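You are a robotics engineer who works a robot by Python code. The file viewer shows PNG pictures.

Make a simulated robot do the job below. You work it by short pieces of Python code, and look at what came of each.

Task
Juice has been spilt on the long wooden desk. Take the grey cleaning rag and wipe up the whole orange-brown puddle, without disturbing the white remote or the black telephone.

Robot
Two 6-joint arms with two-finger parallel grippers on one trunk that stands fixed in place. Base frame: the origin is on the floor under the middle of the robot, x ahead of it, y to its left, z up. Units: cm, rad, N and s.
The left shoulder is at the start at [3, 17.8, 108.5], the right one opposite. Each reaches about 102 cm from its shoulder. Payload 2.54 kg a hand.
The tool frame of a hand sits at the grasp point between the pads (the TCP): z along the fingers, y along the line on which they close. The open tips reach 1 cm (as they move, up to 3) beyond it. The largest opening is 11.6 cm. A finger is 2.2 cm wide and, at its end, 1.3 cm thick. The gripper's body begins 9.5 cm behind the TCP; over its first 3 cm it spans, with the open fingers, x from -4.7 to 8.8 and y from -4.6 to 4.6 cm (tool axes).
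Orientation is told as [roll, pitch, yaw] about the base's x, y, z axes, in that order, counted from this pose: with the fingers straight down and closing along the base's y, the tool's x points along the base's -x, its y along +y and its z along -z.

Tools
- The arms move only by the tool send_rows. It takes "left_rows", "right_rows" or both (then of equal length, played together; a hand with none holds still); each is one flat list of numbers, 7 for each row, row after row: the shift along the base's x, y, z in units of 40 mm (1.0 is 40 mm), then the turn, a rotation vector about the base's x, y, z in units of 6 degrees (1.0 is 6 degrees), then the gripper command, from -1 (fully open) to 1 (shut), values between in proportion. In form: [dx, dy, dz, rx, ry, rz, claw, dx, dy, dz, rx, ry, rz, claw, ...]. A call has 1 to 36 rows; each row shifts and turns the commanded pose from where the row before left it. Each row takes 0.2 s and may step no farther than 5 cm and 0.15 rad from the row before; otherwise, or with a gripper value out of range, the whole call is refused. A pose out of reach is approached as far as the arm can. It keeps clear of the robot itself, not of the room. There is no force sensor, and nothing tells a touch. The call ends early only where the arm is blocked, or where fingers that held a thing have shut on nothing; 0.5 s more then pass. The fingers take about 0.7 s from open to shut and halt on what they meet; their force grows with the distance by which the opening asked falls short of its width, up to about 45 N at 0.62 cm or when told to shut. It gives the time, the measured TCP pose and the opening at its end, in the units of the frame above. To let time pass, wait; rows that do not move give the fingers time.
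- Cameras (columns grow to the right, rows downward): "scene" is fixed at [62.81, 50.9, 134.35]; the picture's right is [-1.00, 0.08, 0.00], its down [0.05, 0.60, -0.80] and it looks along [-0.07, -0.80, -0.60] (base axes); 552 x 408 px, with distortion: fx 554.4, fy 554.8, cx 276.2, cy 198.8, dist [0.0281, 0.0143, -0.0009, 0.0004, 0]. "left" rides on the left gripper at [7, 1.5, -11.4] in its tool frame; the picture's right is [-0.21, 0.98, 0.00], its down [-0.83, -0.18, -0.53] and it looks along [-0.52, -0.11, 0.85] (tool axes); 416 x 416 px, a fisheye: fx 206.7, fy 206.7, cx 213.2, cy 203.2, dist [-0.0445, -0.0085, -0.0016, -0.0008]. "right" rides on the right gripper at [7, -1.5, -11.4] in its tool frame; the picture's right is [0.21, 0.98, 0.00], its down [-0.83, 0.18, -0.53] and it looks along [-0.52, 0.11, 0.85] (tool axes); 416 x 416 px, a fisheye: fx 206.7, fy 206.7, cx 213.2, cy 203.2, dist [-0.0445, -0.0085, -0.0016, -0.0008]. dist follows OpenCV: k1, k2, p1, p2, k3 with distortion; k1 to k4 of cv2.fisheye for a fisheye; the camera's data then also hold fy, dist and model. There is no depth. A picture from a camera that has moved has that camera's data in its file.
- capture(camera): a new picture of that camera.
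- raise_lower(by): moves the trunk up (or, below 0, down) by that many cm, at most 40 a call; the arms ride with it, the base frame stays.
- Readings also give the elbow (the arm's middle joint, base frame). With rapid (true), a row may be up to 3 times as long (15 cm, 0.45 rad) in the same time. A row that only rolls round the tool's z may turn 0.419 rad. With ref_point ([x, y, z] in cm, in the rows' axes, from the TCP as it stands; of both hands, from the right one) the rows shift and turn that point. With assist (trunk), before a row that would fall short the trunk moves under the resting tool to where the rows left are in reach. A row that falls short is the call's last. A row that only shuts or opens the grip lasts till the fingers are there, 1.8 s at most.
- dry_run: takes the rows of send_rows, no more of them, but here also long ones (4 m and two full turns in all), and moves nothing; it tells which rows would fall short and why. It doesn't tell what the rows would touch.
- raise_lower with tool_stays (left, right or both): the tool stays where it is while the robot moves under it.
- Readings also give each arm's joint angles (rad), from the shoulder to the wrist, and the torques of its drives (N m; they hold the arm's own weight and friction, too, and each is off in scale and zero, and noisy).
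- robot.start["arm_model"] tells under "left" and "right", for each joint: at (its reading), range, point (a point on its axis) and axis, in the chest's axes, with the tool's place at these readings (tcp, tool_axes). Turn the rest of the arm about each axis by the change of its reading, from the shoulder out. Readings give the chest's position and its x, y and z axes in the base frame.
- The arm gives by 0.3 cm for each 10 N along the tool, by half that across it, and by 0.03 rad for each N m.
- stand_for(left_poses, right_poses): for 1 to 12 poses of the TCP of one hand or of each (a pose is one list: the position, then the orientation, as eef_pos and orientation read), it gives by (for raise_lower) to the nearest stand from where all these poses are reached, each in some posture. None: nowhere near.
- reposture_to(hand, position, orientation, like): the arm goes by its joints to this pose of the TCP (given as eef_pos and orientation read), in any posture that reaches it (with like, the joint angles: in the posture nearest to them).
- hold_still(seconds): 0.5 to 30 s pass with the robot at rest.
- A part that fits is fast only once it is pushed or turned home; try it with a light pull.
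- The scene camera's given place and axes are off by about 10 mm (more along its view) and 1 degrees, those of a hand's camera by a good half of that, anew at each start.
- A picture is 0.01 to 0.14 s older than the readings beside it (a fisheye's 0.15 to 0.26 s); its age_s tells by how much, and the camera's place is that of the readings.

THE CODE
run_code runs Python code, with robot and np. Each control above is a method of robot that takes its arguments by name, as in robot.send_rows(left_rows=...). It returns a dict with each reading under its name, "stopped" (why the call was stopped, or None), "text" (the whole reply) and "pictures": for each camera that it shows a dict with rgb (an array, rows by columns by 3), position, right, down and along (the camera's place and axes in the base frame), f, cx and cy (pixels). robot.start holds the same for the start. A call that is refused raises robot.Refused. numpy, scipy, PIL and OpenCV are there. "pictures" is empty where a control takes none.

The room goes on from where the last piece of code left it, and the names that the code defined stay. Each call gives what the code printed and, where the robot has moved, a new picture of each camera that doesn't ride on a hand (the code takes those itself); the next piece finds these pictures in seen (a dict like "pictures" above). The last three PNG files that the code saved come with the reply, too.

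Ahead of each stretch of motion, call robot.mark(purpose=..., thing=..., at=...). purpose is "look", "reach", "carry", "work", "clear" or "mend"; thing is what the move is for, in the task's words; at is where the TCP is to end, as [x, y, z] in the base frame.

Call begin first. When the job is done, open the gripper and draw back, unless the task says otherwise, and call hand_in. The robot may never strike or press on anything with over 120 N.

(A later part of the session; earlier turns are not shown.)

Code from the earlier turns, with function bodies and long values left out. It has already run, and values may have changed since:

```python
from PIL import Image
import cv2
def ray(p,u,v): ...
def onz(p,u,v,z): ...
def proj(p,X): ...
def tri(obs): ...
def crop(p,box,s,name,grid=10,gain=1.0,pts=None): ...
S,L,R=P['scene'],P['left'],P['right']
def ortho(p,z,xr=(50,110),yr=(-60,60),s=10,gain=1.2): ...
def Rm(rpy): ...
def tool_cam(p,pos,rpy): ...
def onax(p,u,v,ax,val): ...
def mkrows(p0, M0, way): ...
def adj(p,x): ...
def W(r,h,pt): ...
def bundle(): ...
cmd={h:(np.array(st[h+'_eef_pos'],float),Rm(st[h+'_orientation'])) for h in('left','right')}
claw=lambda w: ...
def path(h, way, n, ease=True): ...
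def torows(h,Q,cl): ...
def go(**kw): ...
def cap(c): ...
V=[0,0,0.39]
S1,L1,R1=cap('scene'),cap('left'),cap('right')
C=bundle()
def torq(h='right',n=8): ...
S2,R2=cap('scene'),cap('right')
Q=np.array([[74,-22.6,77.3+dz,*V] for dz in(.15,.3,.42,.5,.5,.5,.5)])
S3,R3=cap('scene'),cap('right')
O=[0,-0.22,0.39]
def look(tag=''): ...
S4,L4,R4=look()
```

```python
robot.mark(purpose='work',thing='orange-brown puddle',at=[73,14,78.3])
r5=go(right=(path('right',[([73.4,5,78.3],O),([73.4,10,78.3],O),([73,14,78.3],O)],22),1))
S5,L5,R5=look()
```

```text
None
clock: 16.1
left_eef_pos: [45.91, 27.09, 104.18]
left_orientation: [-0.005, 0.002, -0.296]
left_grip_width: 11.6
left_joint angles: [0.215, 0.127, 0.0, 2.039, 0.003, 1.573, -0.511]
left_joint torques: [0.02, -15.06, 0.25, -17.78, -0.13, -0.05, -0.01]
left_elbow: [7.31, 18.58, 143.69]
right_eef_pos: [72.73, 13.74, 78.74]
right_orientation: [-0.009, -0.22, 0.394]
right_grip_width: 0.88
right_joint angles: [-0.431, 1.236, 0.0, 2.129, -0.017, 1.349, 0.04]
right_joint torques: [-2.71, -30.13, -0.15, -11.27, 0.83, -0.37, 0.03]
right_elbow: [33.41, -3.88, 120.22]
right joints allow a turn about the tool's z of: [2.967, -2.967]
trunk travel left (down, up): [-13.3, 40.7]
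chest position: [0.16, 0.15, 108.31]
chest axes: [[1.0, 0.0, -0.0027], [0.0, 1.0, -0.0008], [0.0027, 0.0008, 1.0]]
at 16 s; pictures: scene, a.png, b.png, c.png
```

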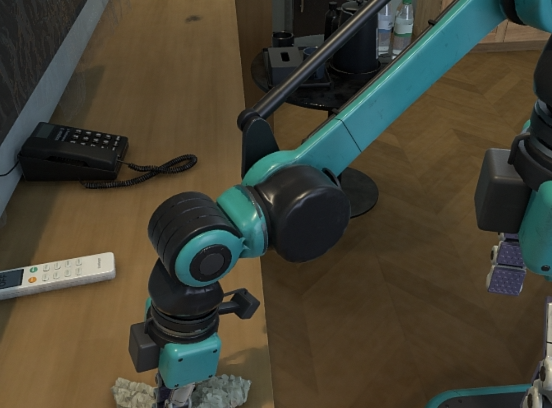

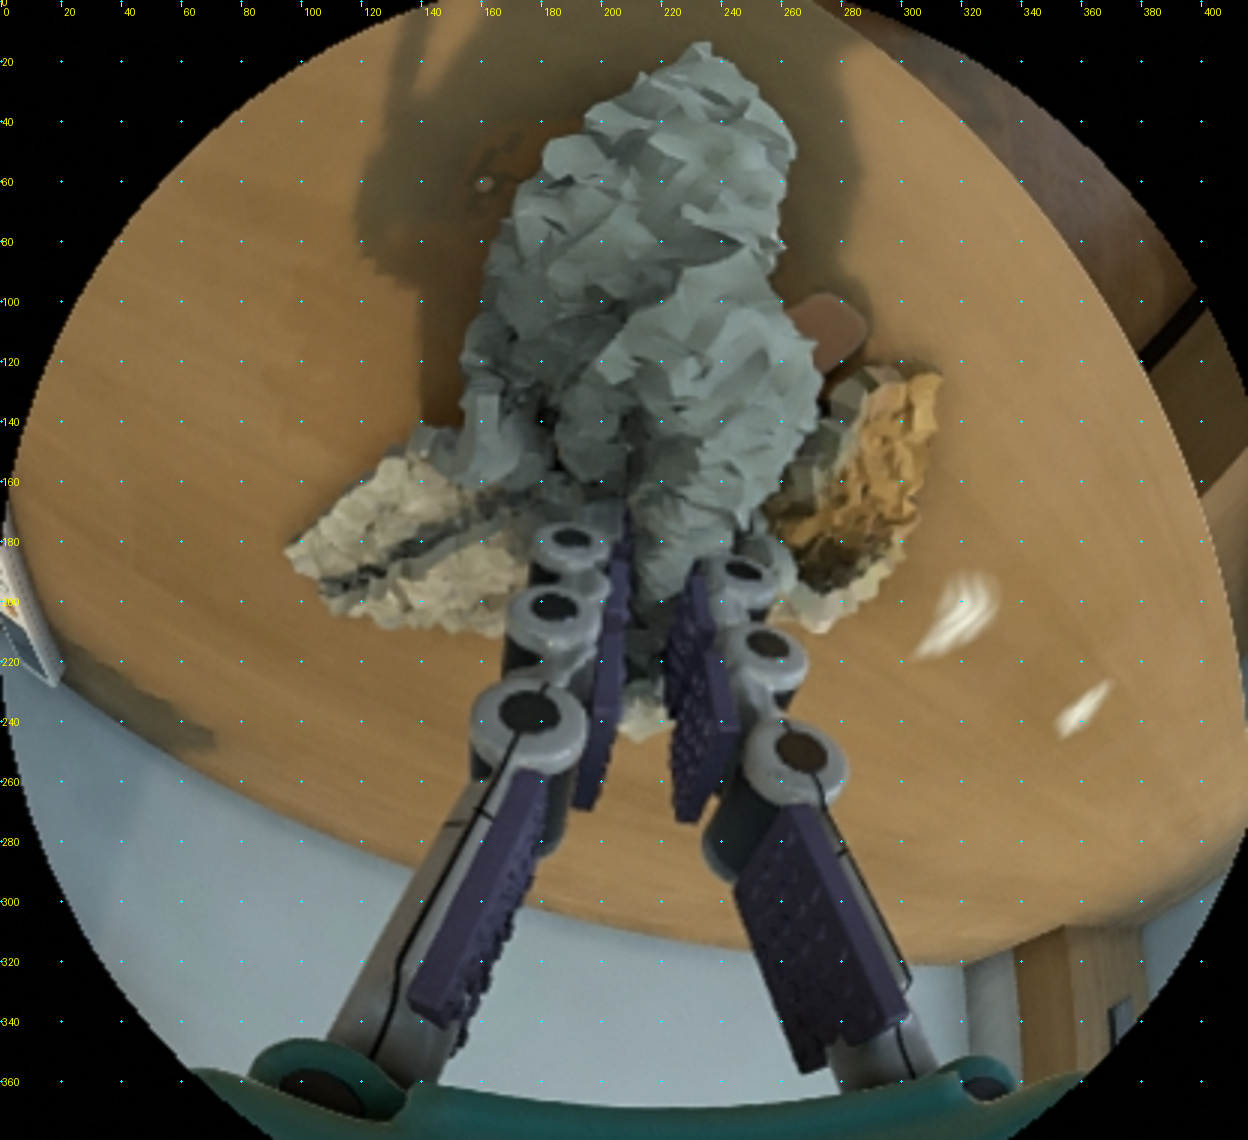

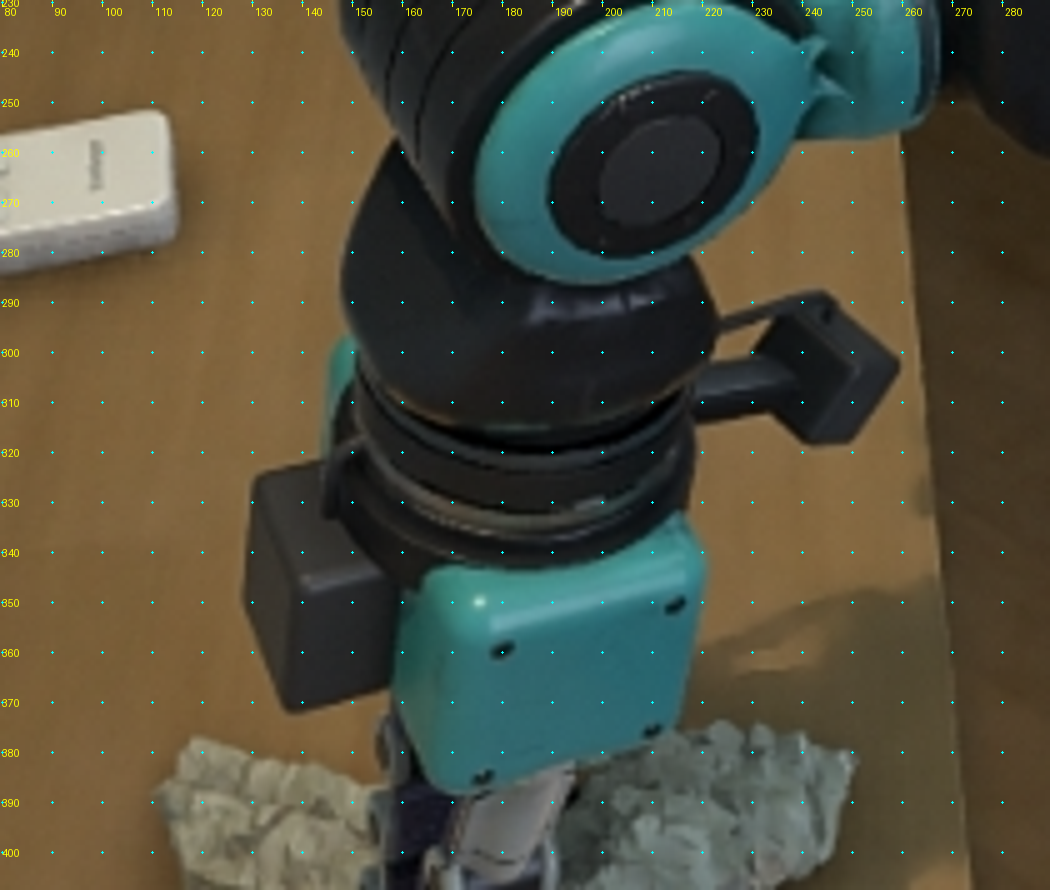

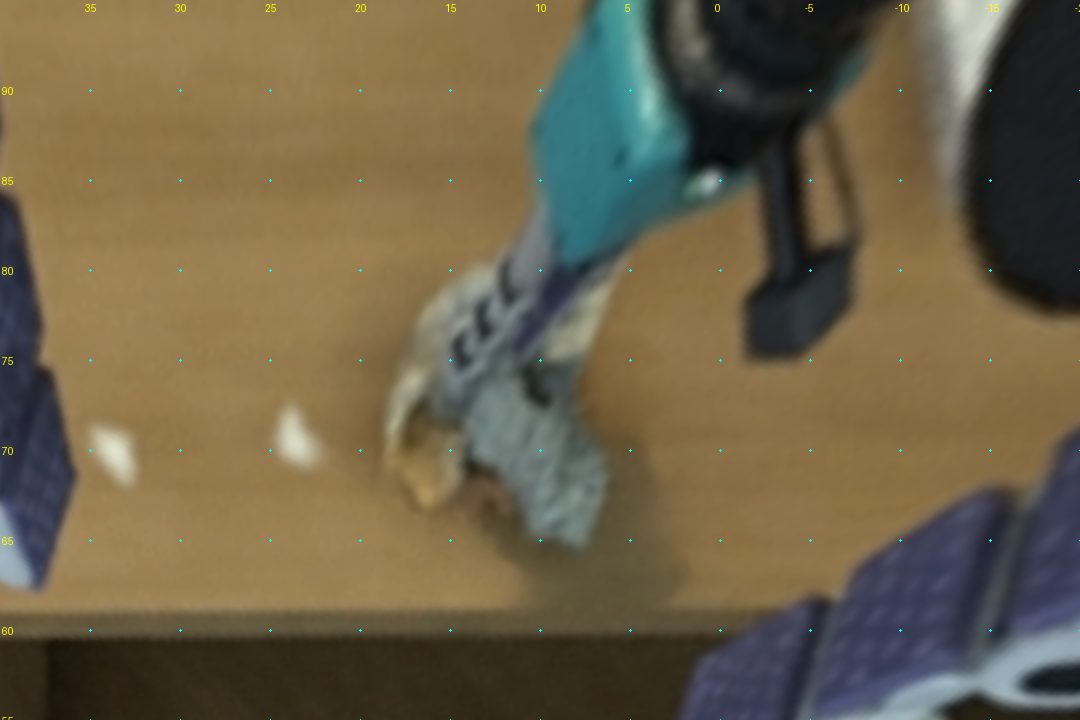

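```python
ortho(adj(R5,C[2]),74.9,xr=(58,86),yr=(-6,28),s=32,gain=1.6).save('a.png')
```

```text
at 16 s; pictures: a.png
```

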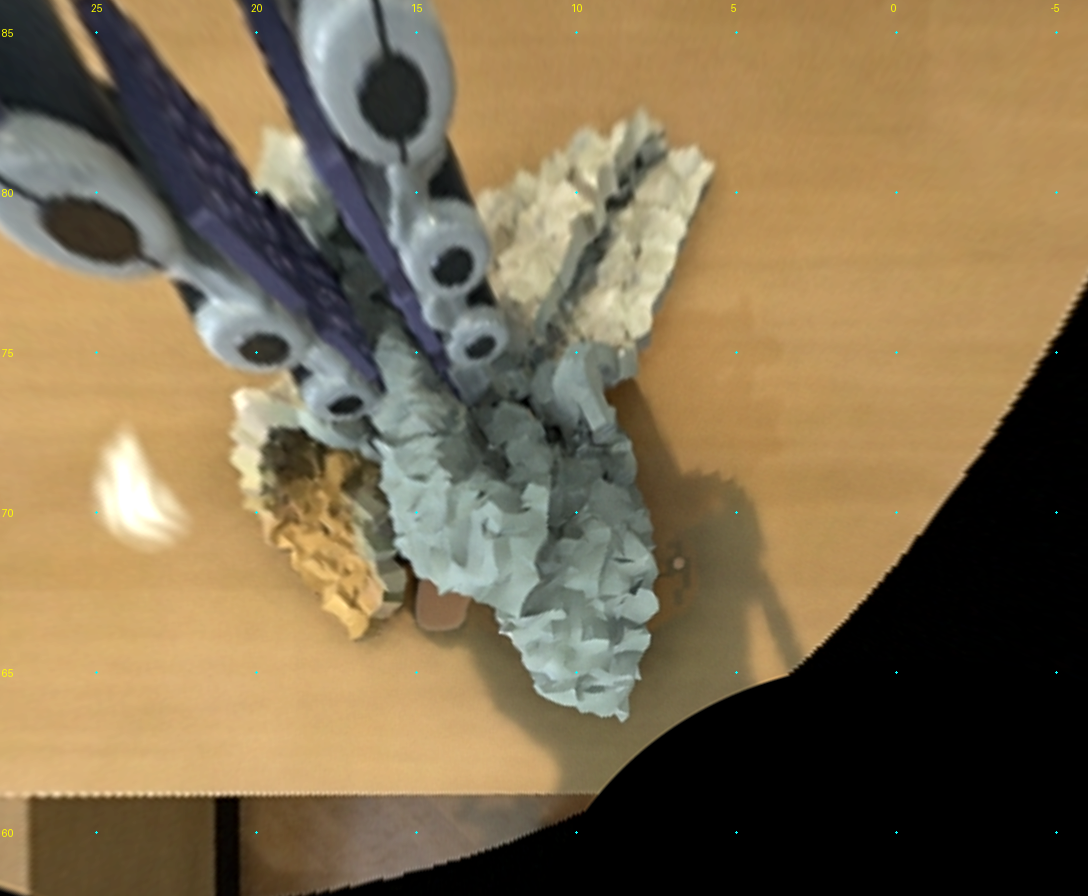

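```python
def o(y): return [0,-0.22,y]
z=78.3
Q=path('right',[([71.8,18,z],o(.3)),([68.5,19.5,z],o(.15)),([66.3,16.5,z],o(.08)),([66.3,9,z],o(.08)),([66.5,2,z],o(.08)),([68.5,-3,z],o(.1))],42)
rows,_=torows('right',Q[1::2],1);d=robot.dry_run(right_rows=rows)['text'];print(d)
if 'every row' in d:
    robot.mark(purpose='work',thing='orange-brown puddle',at=[68.5,-3,z])
    Q=path('right',[([71.8,18,z],o(.3)),([68.5,19.5,z],o(.15)),([66.3,16.5,z],o(.08)),([66.3,9,z],o(.08)),([66.5,2,z],o(.08)),([68.5,-3,z],o(.1))],36)
    r6=go(right=(Q,1))
    S6,L6,R6=look()
    ortho(adj(R6,C[2]),74.9,xr=(56,86),yr=(-14,28),s=28,gain=1.5).save('a.png')
```

```text
every row is in reach
None
clock: 23.7
left_eef_pos: [45.9, 27.09, 104.18]
left_orientation: [-0.005, 0.002, -0.296]
left_grip_width: 11.6
left_joint angles: [0.215, 0.127, 0.0, 2.039, 0.003, 1.573, -0.511]
left_joint torques: [0.02, -15.28, 0.46, -17.89, -0.23, -0.09, -0.01]
left_elbow: [7.31, 18.58, 143.69]
right_eef_pos: [68.25, -2.82, 78.78]
right_orientation: [0.001, -0.218, 0.107]
right_grip_width: 0.88
right_joint angles: [-0.234, 1.009, 0.0, 2.423, -0.026, 1.351, 0.131]
right_joint torques: [1.46, -26.41, -0.15, -9.58, -0.57, -0.33, 0.03]
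right_elbow: [32.06, -11.05, 127.61]
right joints allow a turn about the tool's z of: [2.793, -3.142]
trunk travel left (down, up): [-13.3, 40.7]
chest position: [0.14, 0.16, 108.32]
chest axes: [[1.0, 0.0, -0.0025], [0.0, 1.0, -0.0009], [0.0025, 0.0009, 1.0]]
at 24 s; pictures: scene, b.png, c.png, a.png
```

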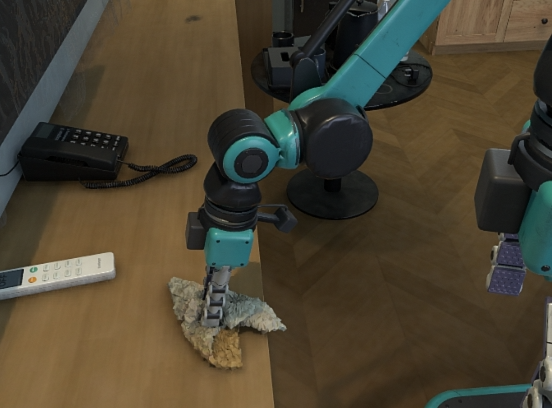

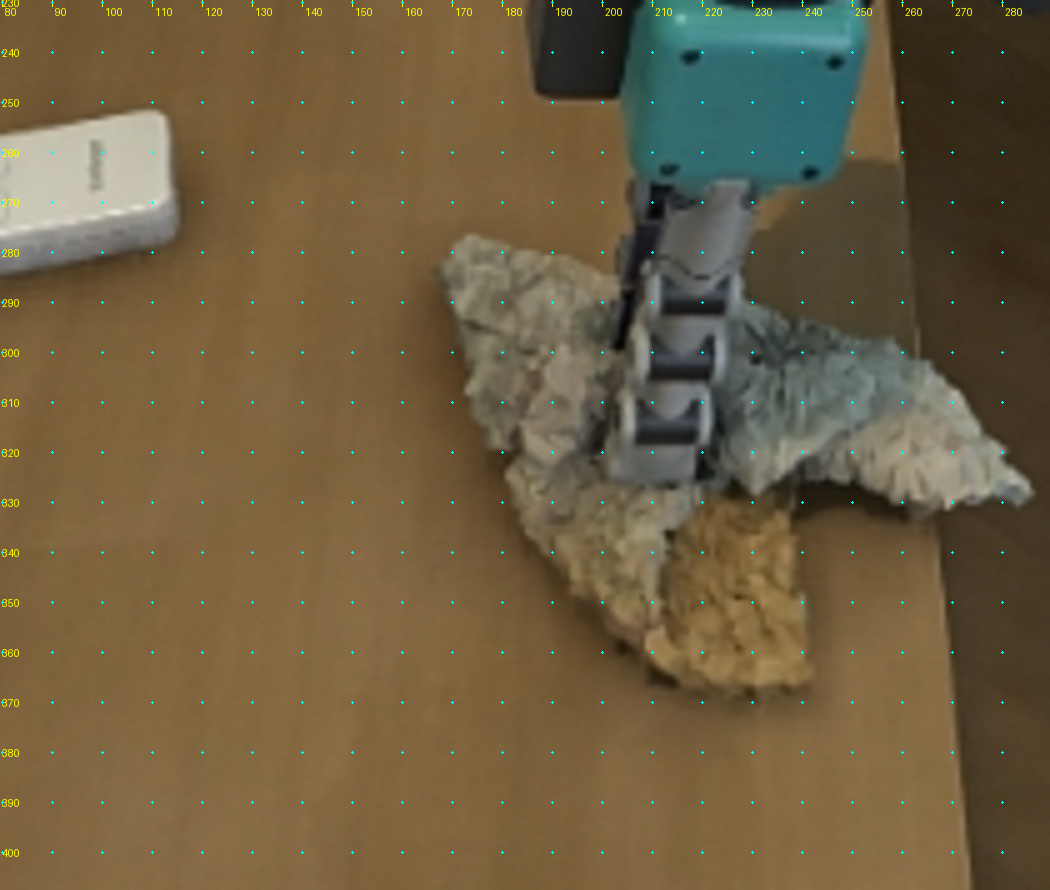

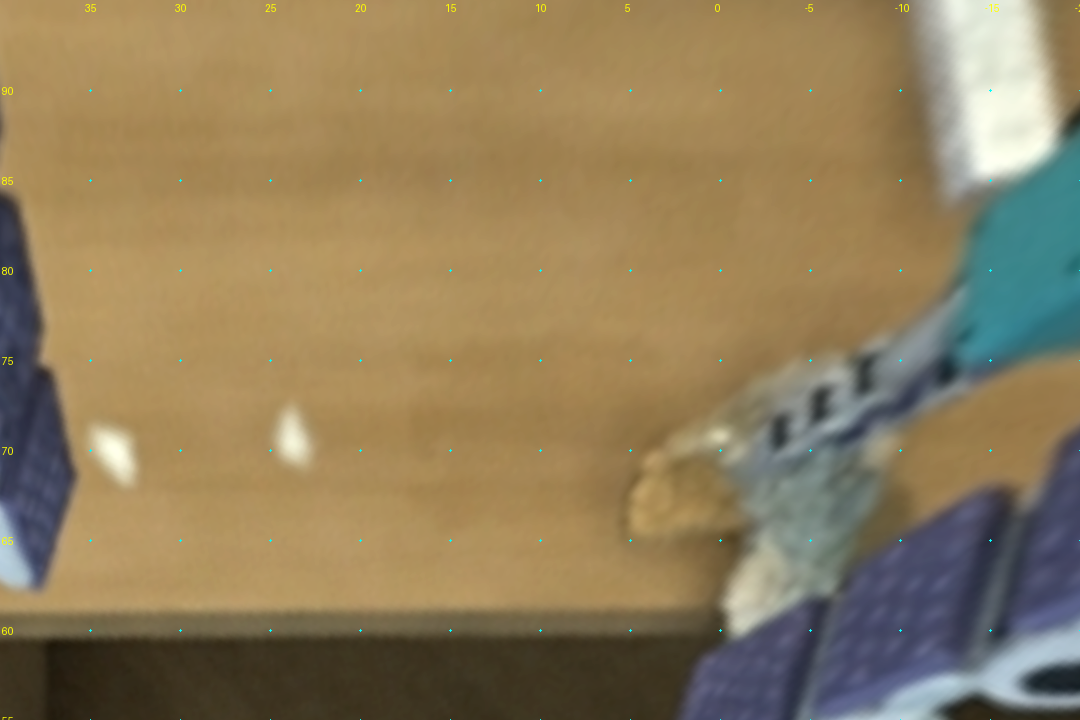

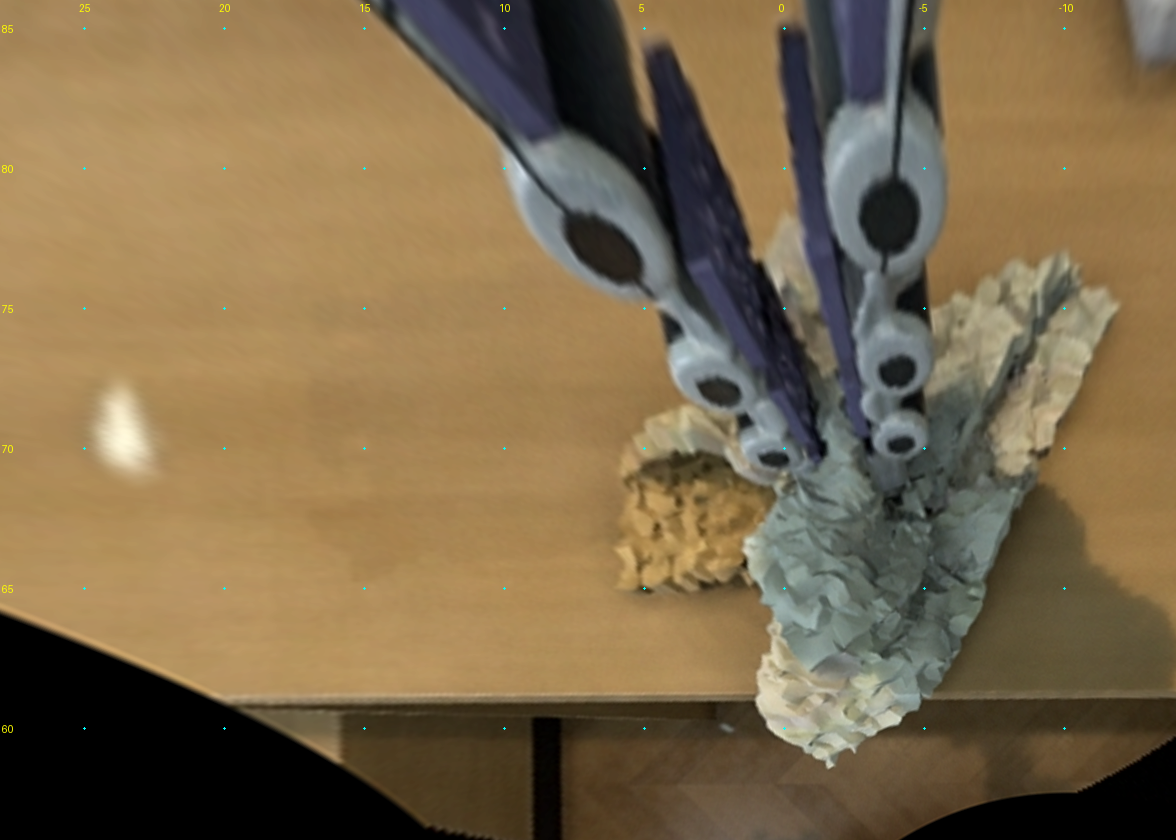

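```python
def avg(c,n=6):
    ps=[cap(c) for _ in range(n)];p=dict(ps[0]);p['rgb']=np.mean([q['rgb'] for q in ps],0).astype(np.float32);return p
def ratio(a,b,Cc,name,ref,k=6,**kw):
    A=cv2.GaussianBlur(a['rgb'].astype(np.float32),(0,0),1.0)+1;B=cv2.GaussianBlur(b['rgb'].astype(np.float32),(0,0),1.0)+1
    r=np.log(A/B);u,v=proj(adj(a,Cc),ref)[0].astype(int);r-=np.median(r[v-6:v+6,u-6:u+6].reshape(-1,3),0)
    q=adj(a,Cc);q['rgb']=np.clip(128+128*k*r,0,255).astype(np.uint8)
    ortho(q,74.9,gain=1,**kw).save(name);return r
La,Sa=avg('left'),avg('scene')
_=ratio(La,L4,C[1],'a.png',[84,18,74.9],xr=(56,90),yr=(-14,36),s=22)
_=ratio(Sa,S3,C[0],'b.png',[84,2,74.9],xr=(56,90),yr=(-14,36),s=22)
Rv=avg('right');im=np.array(ortho(adj(Rv,C[2]),74.9,xr=(58,84),yr=(0,28),s=34,gain=1.4)).astype(float)
m=np.median(im[200:600,250:550].reshape(-1,3),0);Image.fromarray(np.clip((im-m)*5+128,0,255).astype(np.uint8)).save('c.png')
```

```text
at 24 s; pictures: a.png, b.png, c.png
```

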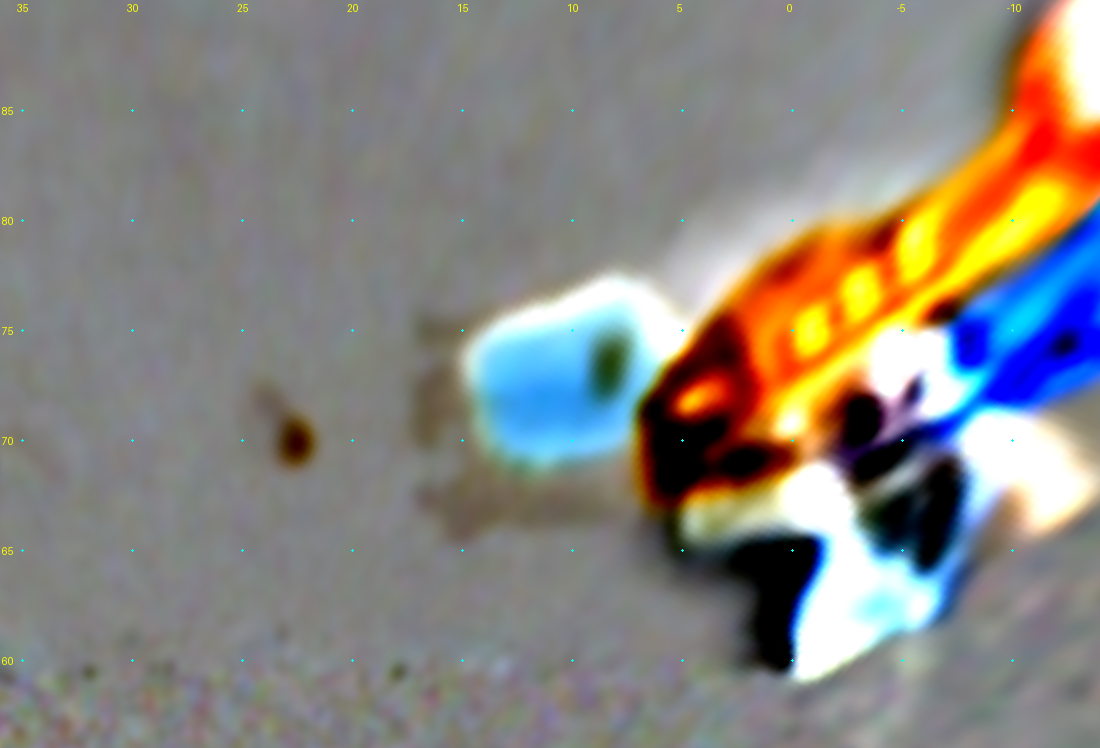

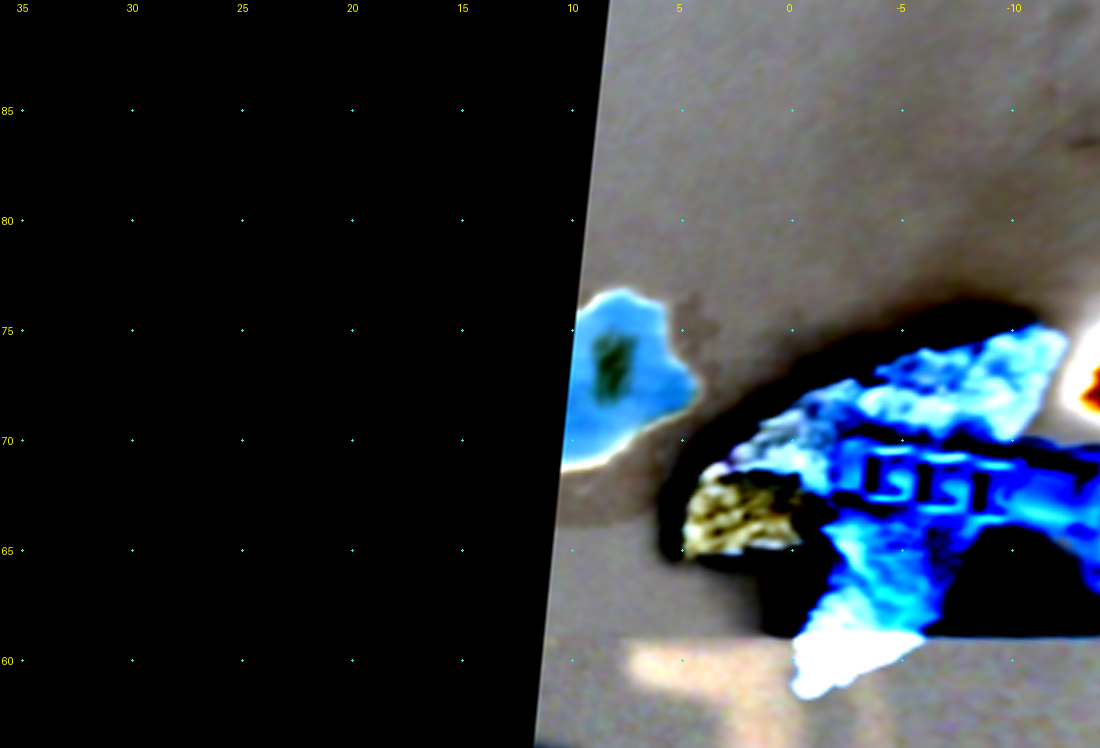

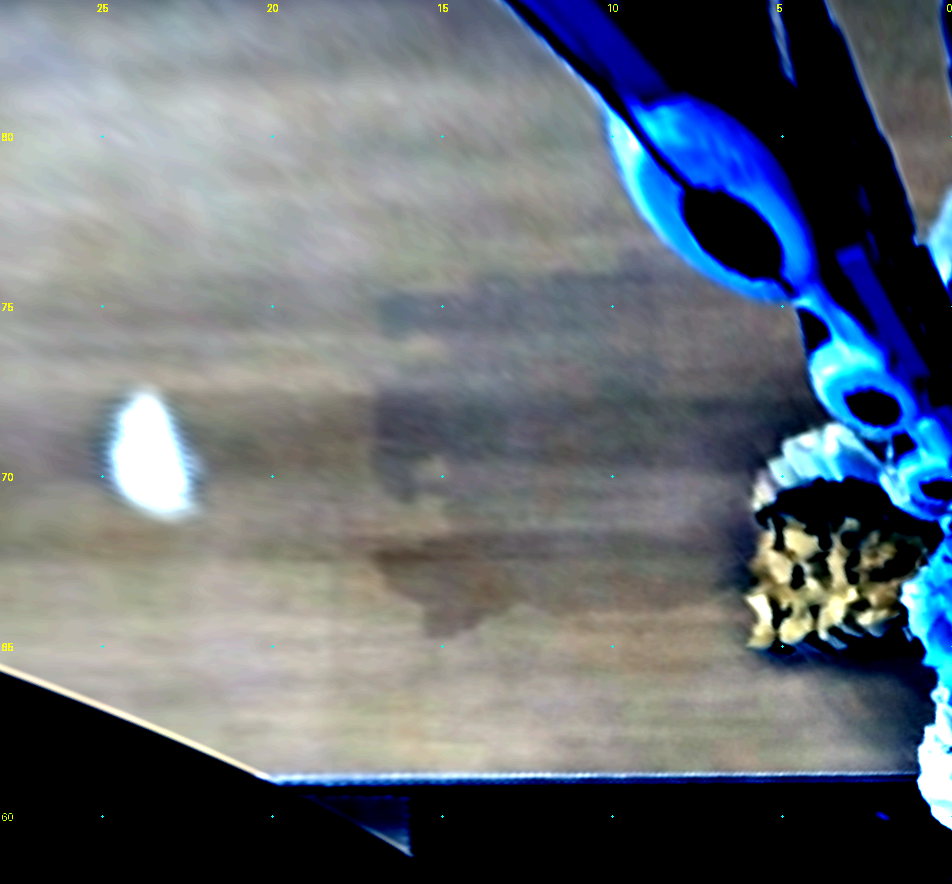

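```python
rl=ratio(La,L1,C[1],'a.png',[80,20,74.9],k=12,xr=(56,90),yr=(-14,36),s=22)
La_=adj(La,C[1])
for X in[(67,15),(66.5,14.5),(67.2,12),(67.2,9),(72,16),(75,16),(72,19),(64,14),(78,14),(72,12),(72,10.5)]:
    u,v=proj(La_,[*X,74.9])[0].round().astype(int);print(X,rl[v-1:v+2,u-1:u+2].mean((0,1)).round(3))
for p,Cc,n in((La,C[1],'b.png'),(Rv,C[2],'c.png'),(Sa,C[0],'a.png')):
    A=cv2.GaussianBlur(p['rgb'],(0,0),1.0)+1;ch=np.log(A[...,0]/A[...,2])
    q=adj(p,Cc);u,v=proj(q,[79,8.5 if p is Sa else 14,74.9])[0].astype(int);ch=ch-ch[v,u]
    q['rgb']=np.repeat(np.clip(128+ch*1000,0,255).astype(np.uint8)[...,None],3,2)
    ortho(q,74.9,gain=1,xr=(58,86),yr=(-4,28),s=24).save(n)
```

```text
(67, 15) [-0.028 -0.046 -0.073]
(66.5, 14.5) [-0.029 -0.047 -0.072]
(67.2, 12) [-0.008 -0.024 -0.045]
(67.2, 9) [-0.032 -0.045 -0.07 ]
(72, 16) [-0.03  -0.049 -0.068]
(75, 16) [-0.029 -0.039 -0.059]
(72, 19) [-0.007 -0.006  0.004]
(64, 14) [0.004 0.002 0.006]
(78, 14) [-0.007 -0.007 -0.003]
(72, 12) [-0.121  0.022  0.174]
(72, 10.5) [-0.128  0.019  0.17 ]
at 24 s; pictures: b.png, c.png, a.png
```

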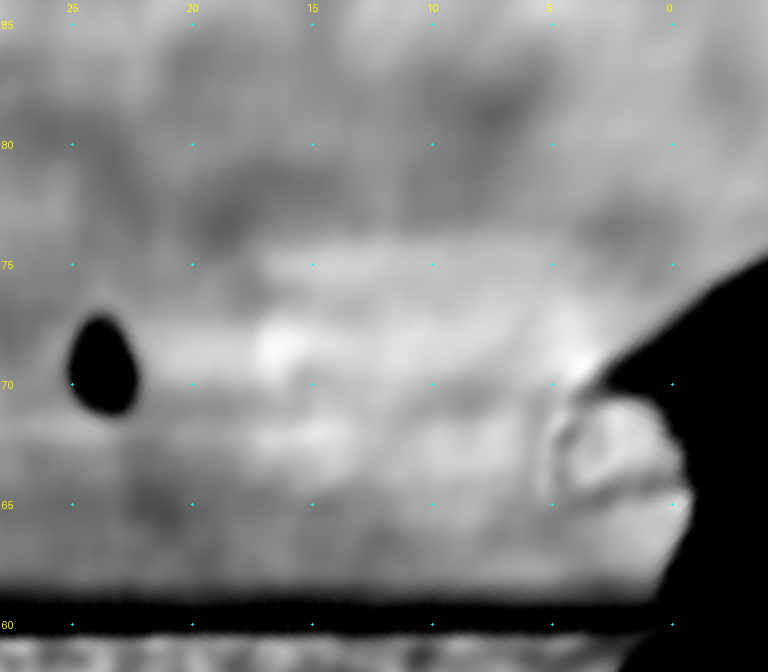

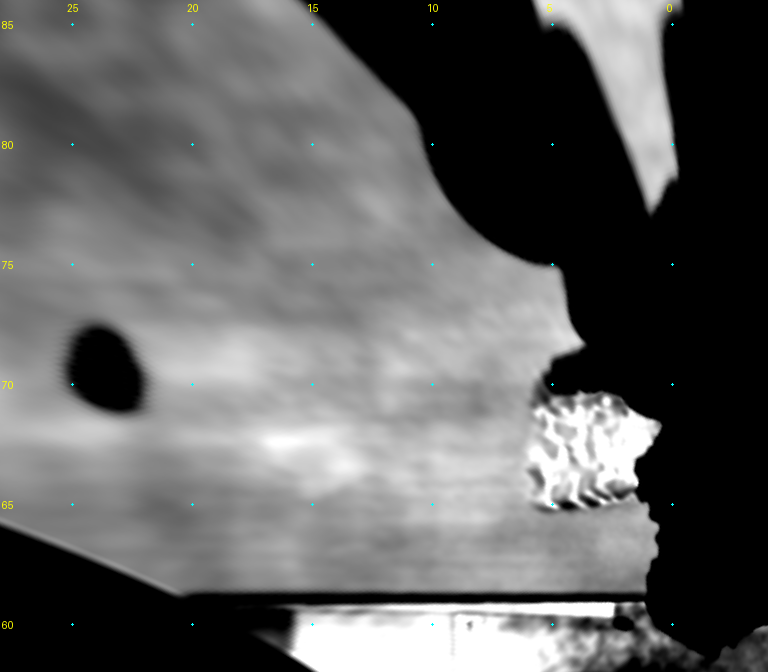

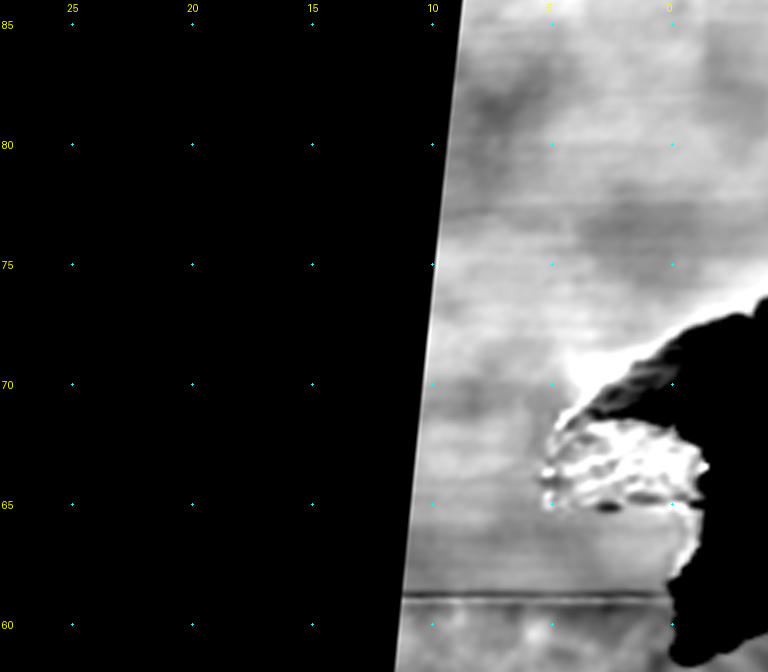

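```python
z=78.2
way=[([72.3,0,z],o(.15)),([73.3,7,z],o(.2)),([73,16,z],o(.2)),([70.3,19.7,z],o(.15)),([66.5,17.5,z],o(.1)),([66.8,12,z],o(.1)),([68.8,6,z],o(.1)),([70,0,z],o(.15)),([71,-6,z],o(.2))]
Q=path('right',way,56)
rows,_=torows('right',Q[1::2],1);d=robot.dry_run(right_rows=rows)['text'];print(d)
if 'every row' in d:
    robot.mark(purpose='work',thing='orange-brown puddle',at=[71,-6,z])
    r7=go(right=(Q[:28],1))
    if r7['stopped'] is None: r7=go(right=(Q[28:],1))
    Lb,Sb,Rb=avg('left'),avg('scene'),avg('right')
    rl=ratio(Lb,L1,C[1],'a.png',[80,20,74.9],k=8,xr=(56,90),yr=(-14,36),s=22)
    for X in[(67,15),(66.5,14.5),(67.2,12),(67.2,9),(72,16),(75,16),(72,19),(64,14),(78,14),(72,12),(72,10.5)]:
        u,v=proj(La_,[*X,74.9])[0].round().astype(int);print(X,rl[v-1:v+2,u-1:u+2].mean((0,1)).round(3))
    _=ratio(Sb,S3,C[0],'b.png',[84,2,74.9],xr=(56,90),yr=(-20,16),s=22)
    ortho(adj(Rb,C[2]),74.9,xr=(56,86),yr=(-16,28),s=26,gain=1.5).save('c.png')
```

```text
every row is in reach
None
clock: 29.7
left_eef_pos: [45.91, 27.1, 104.17]
left_orientation: [-0.005, 0.002, -0.296]
left_grip_width: 11.6
left_joint angles: [0.215, 0.127, 0.0, 2.039, 0.003, 1.573, -0.511]
left_joint torques: [-0.28, -15.21, 0.46, -17.88, -0.17, -0.13, 0.01]
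left_elbow: [7.31, 18.58, 143.69]
right_eef_pos: [68.78, 19.24, 78.51]
right_orientation: [-0.004, -0.227, 0.135]
right_grip_width: 0.88
right_joint angles: [-0.545, 1.21, 0.0, 2.164, -0.094, 1.361, 0.419]
right_joint torques: [-0.81, -30.5, -0.14, -9.43, 0.4, 1.18, 0.03]
right_elbow: [31.22, -0.76, 120.9]
right joints allow a turn about the tool's z of: [2.443, -3.316]
trunk travel left (down, up): [-13.3, 40.7]
chest position: [0.35, 0.13, 108.42]
chest axes: [[1.0, 0.0001, -0.0027], [-0.0001, 1.0, -0.0012], [0.0027, 0.0012, 1.0]]
None
clock: 35.8
left_eef_pos: [45.9, 27.1, 104.18]
left_orientation: [-0.005, 0.002, -0.296]
left_grip_width: 11.6
left_joint angles: [0.215, 0.127, 0.0, 2.039, 0.003, 1.573, -0.511]
left_joint torques: [-0.26, -15.46, 0.37, -17.71, -0.17, -0.11, -0.01]
left_elbow: [7.31, 18.58, 143.69]
right_eef_pos: [70.82, -5.79, 78.42]
right_orientation: [0.002, -0.22, 0.201]
right_grip_width: 0.88
right_joint angles: [-0.173, 1.045, 0.0, 2.375, 0.007, 1.347, -0.028]
right_joint torques: [1.8, -26.43, -0.39, -9.03, -1.01, 0.11, -0.2]
right_elbow: [33.09, -12.61, 126.37]
right joints allow a turn about the tool's z of: [2.967, -2.967]
trunk travel left (down, up): [-13.3, 40.7]
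chest position: [0.32, 0.1, 108.42]
chest axes: [[1.0, 0.0, -0.0024], [0.0, 1.0, -0.001], [0.0024, 0.001, 1.0]]
(67, 15) [-0.01  -0.014 -0.024]
(66.5, 14.5) [-0.011 -0.014 -0.028]
(67.2, 12) [0.011 0.005 0.003]
(67.2, 9) [-0.005 -0.008 -0.019]
(72, 16) [-0.01  -0.019 -0.018]
(75, 16) [-0.014 -0.016 -0.029]
(72, 19) [-0.009 -0.009 -0.   ]
(64, 14) [0.002 0.001 0.004]
(78, 14) [-0.007 -0.005 -0.006]
(72, 12) [-0.101  0.05   0.213]
(72, 10.5) [-0.105  0.055  0.21 ]
at 36 s; pictures: scene, a.png, b.png, c.png
```

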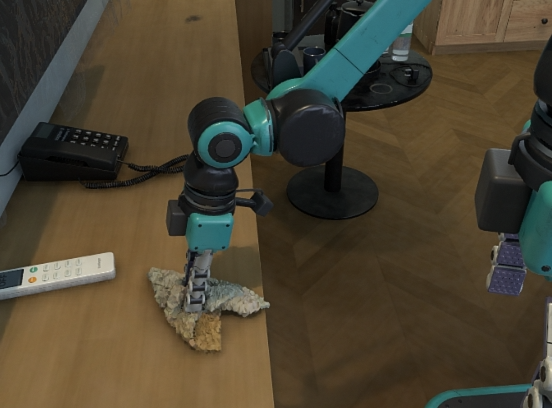

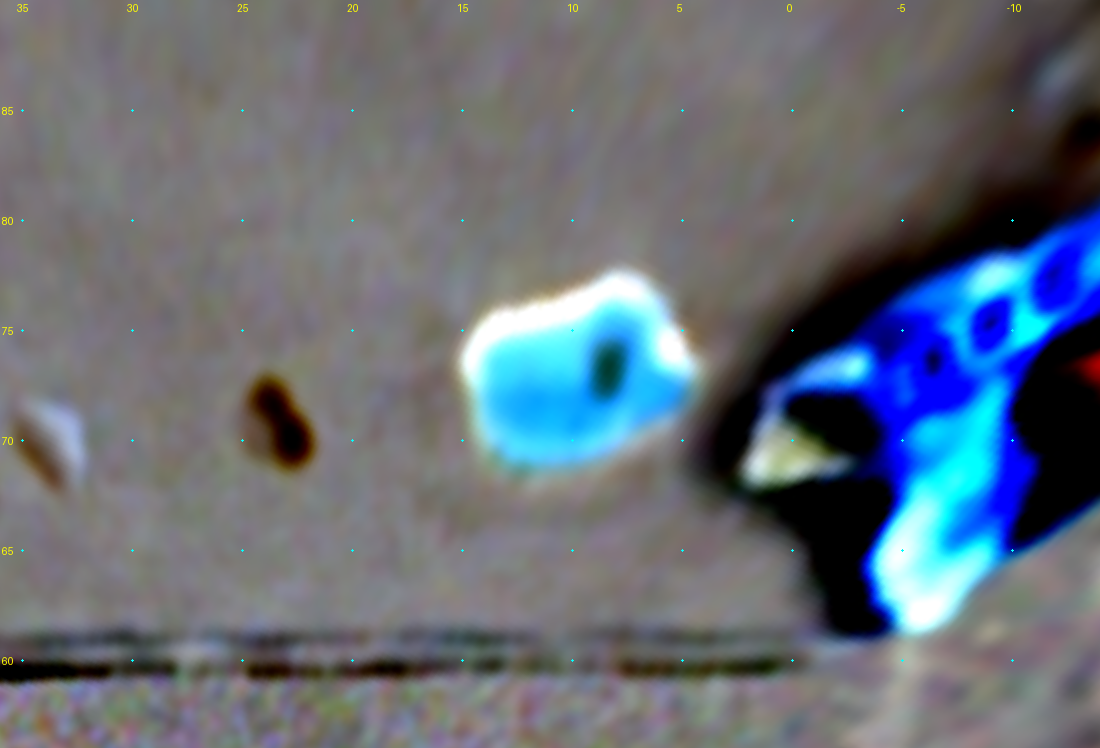

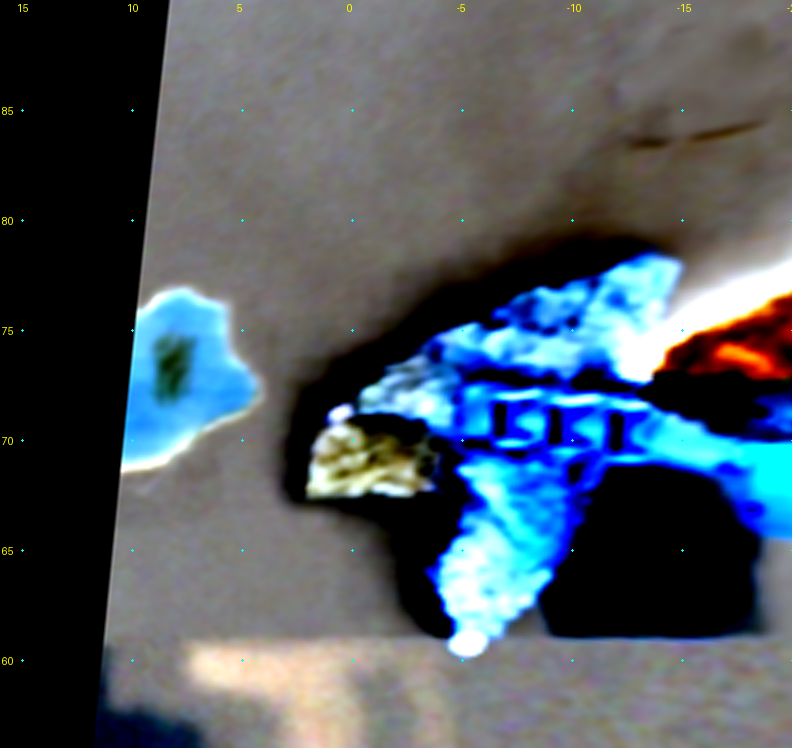

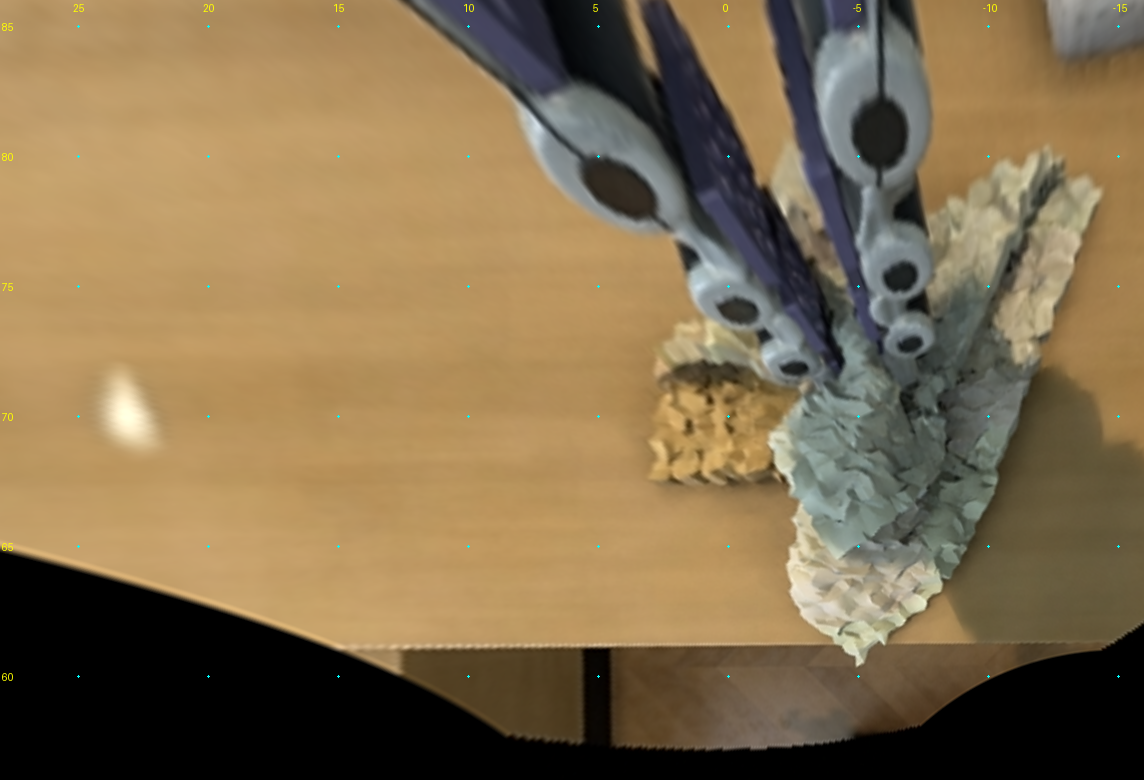

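```python
robot.mark(purpose='carry',thing='grey cleaning rag',at=[74,-22.6,78.7])
r8=go(right=(path('right',[([71,-8,82],[0,-.19,.22]),([71.6,-15,83.5],[0,-.1,.3]),([73.6,-21.5,82],[0,-.01,.38]),([74,-22.6,78.7],V)],14),1))
S8,R8=cap('scene'),cap('right')
crop(R8,(0,0,416,380),2,'a.png',grid=40,gain=1.2);crop(S8,(60,120,300,408),4,'b.png',grid=40,gain=1.2)
```

```text
None
clock: 38.9
left_eef_pos: [45.77, 27.08, 104.1]
left_orientation: [-0.005, 0.002, -0.296]
left_grip_width: 11.6
left_joint angles: [0.215, 0.126, 0.0, 2.039, 0.003, 1.571, -0.511]
left_joint torques: [-0.09, -14.92, 0.56, -17.57, -0.19, -0.05, 0.01]
left_elbow: [7.17, 18.87, 143.45]
right_eef_pos: [73.8, -22.65, 79.1]
right_orientation: [-0.002, -0.003, 0.389]
right_grip_width: 0.88
right_joint angles: [0.07, 1.203, 0.0, 2.131, 0.0, 1.566, -0.459]
right_joint torques: [-0.56, -29.94, -0.27, -10.78, -0.05, 0.14, -0.26]
right_elbow: [35.77, -20.1, 121.1]
right joints allow a turn about the tool's z of: [3.316, -2.443]
trunk travel left (down, up): [-13.3, 40.7]
chest position: [0.35, 0.01, 108.4]
chest axes: [[1.0, 0.0, -0.0029], [0.0, 1.0, -0.0002], [0.0029, 0.0002, 1.0]]
at 39 s; pictures: scene, a.png, b.png
```

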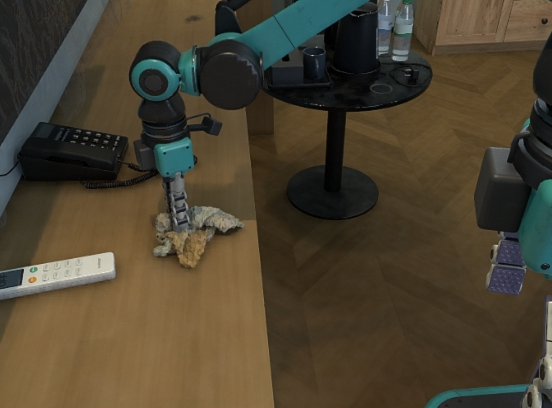

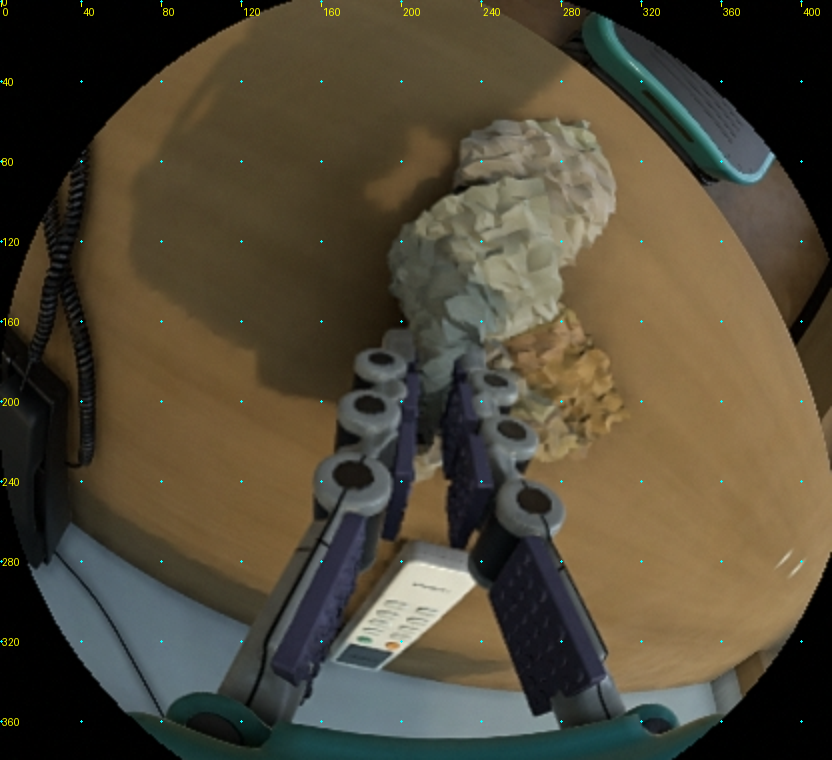

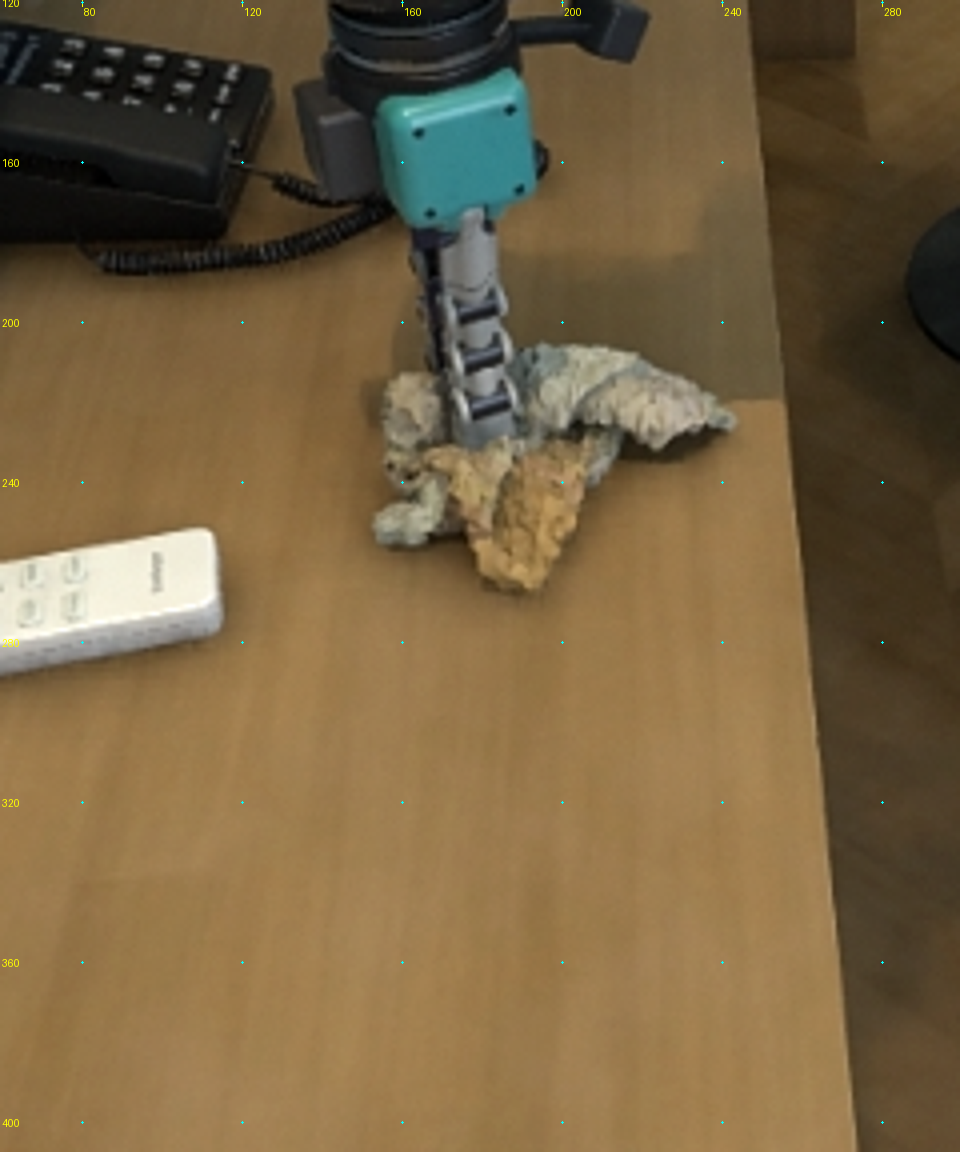

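```python
robot.mark(purpose='clear',thing='grey cleaning rag',at=[62,-24,96])
Q0=np.array([[74,-22.6,zz,*V] for zz in(78.95,79.3,79.8)])
save=cmd['right'];cmd['right']=(Q0[-1,:3],Rm(V))
Q1=path('right',[([73.6,-22.6,87],V),([62,-24,96],[0,0,.3])],9);cmd['right']=save
r9=go(right=(np.vstack([Q0,Q1]),[claw(w) for w in(3,4.5,6,7.5,9,10.5)]+[-1]*6))
Lc,Sc,Rc=avg('left'),avg('scene'),avg('right')
crop(Rc,(0,0,416,380),2,'a.png',grid=400,gain=1.2)
_=ratio(Sc,S,C[0],'b.png',[84,2,74.9],xr=(56,106),yr=(-56,16),s=14)
ortho(adj(Lc,C[1]),74.9,xr=(55,95),yr=(-20,40),s=18).save('c.png')
```

```text
None
clock: 41.8
left_eef_pos: [45.82, 27.06, 104.07]
left_orientation: [-0.005, 0.002, -0.296]
left_grip_width: 11.6
left_joint angles: [0.215, 0.129, 0.0, 2.039, 0.003, 1.573, -0.511]
left_joint torques: [-0.11, -15.66, 0.07, -17.88, -0.15, -0.15, -0.03]
left_elbow: [7.57, 18.85, 143.61]
right_eef_pos: [61.83, -24.11, 96.19]
right_orientation: [0.002, 0.0, 0.303]
right_grip_width: 11.59
right_joint angles: [0.108, 0.62, 0.0, 2.094, 0.002, 1.567, -0.412]
right_joint torques: [-0.4, -24.4, -0.27, -12.63, -0.07, 0.11, -0.05]
right_elbow: [23.32, -20.12, 137.38]
right joints allow a turn about the tool's z of: [3.316, -2.443]
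trunk travel left (down, up): [-13.3, 40.7]
chest position: [0.34, -0.01, 108.39]
chest axes: [[1.0, 0.0, -0.0028], [0.0, 1.0, 0.0], [0.0028, 0.0, 1.0]]
at 42 s; pictures: scene, a.png, b.png, c.png
```

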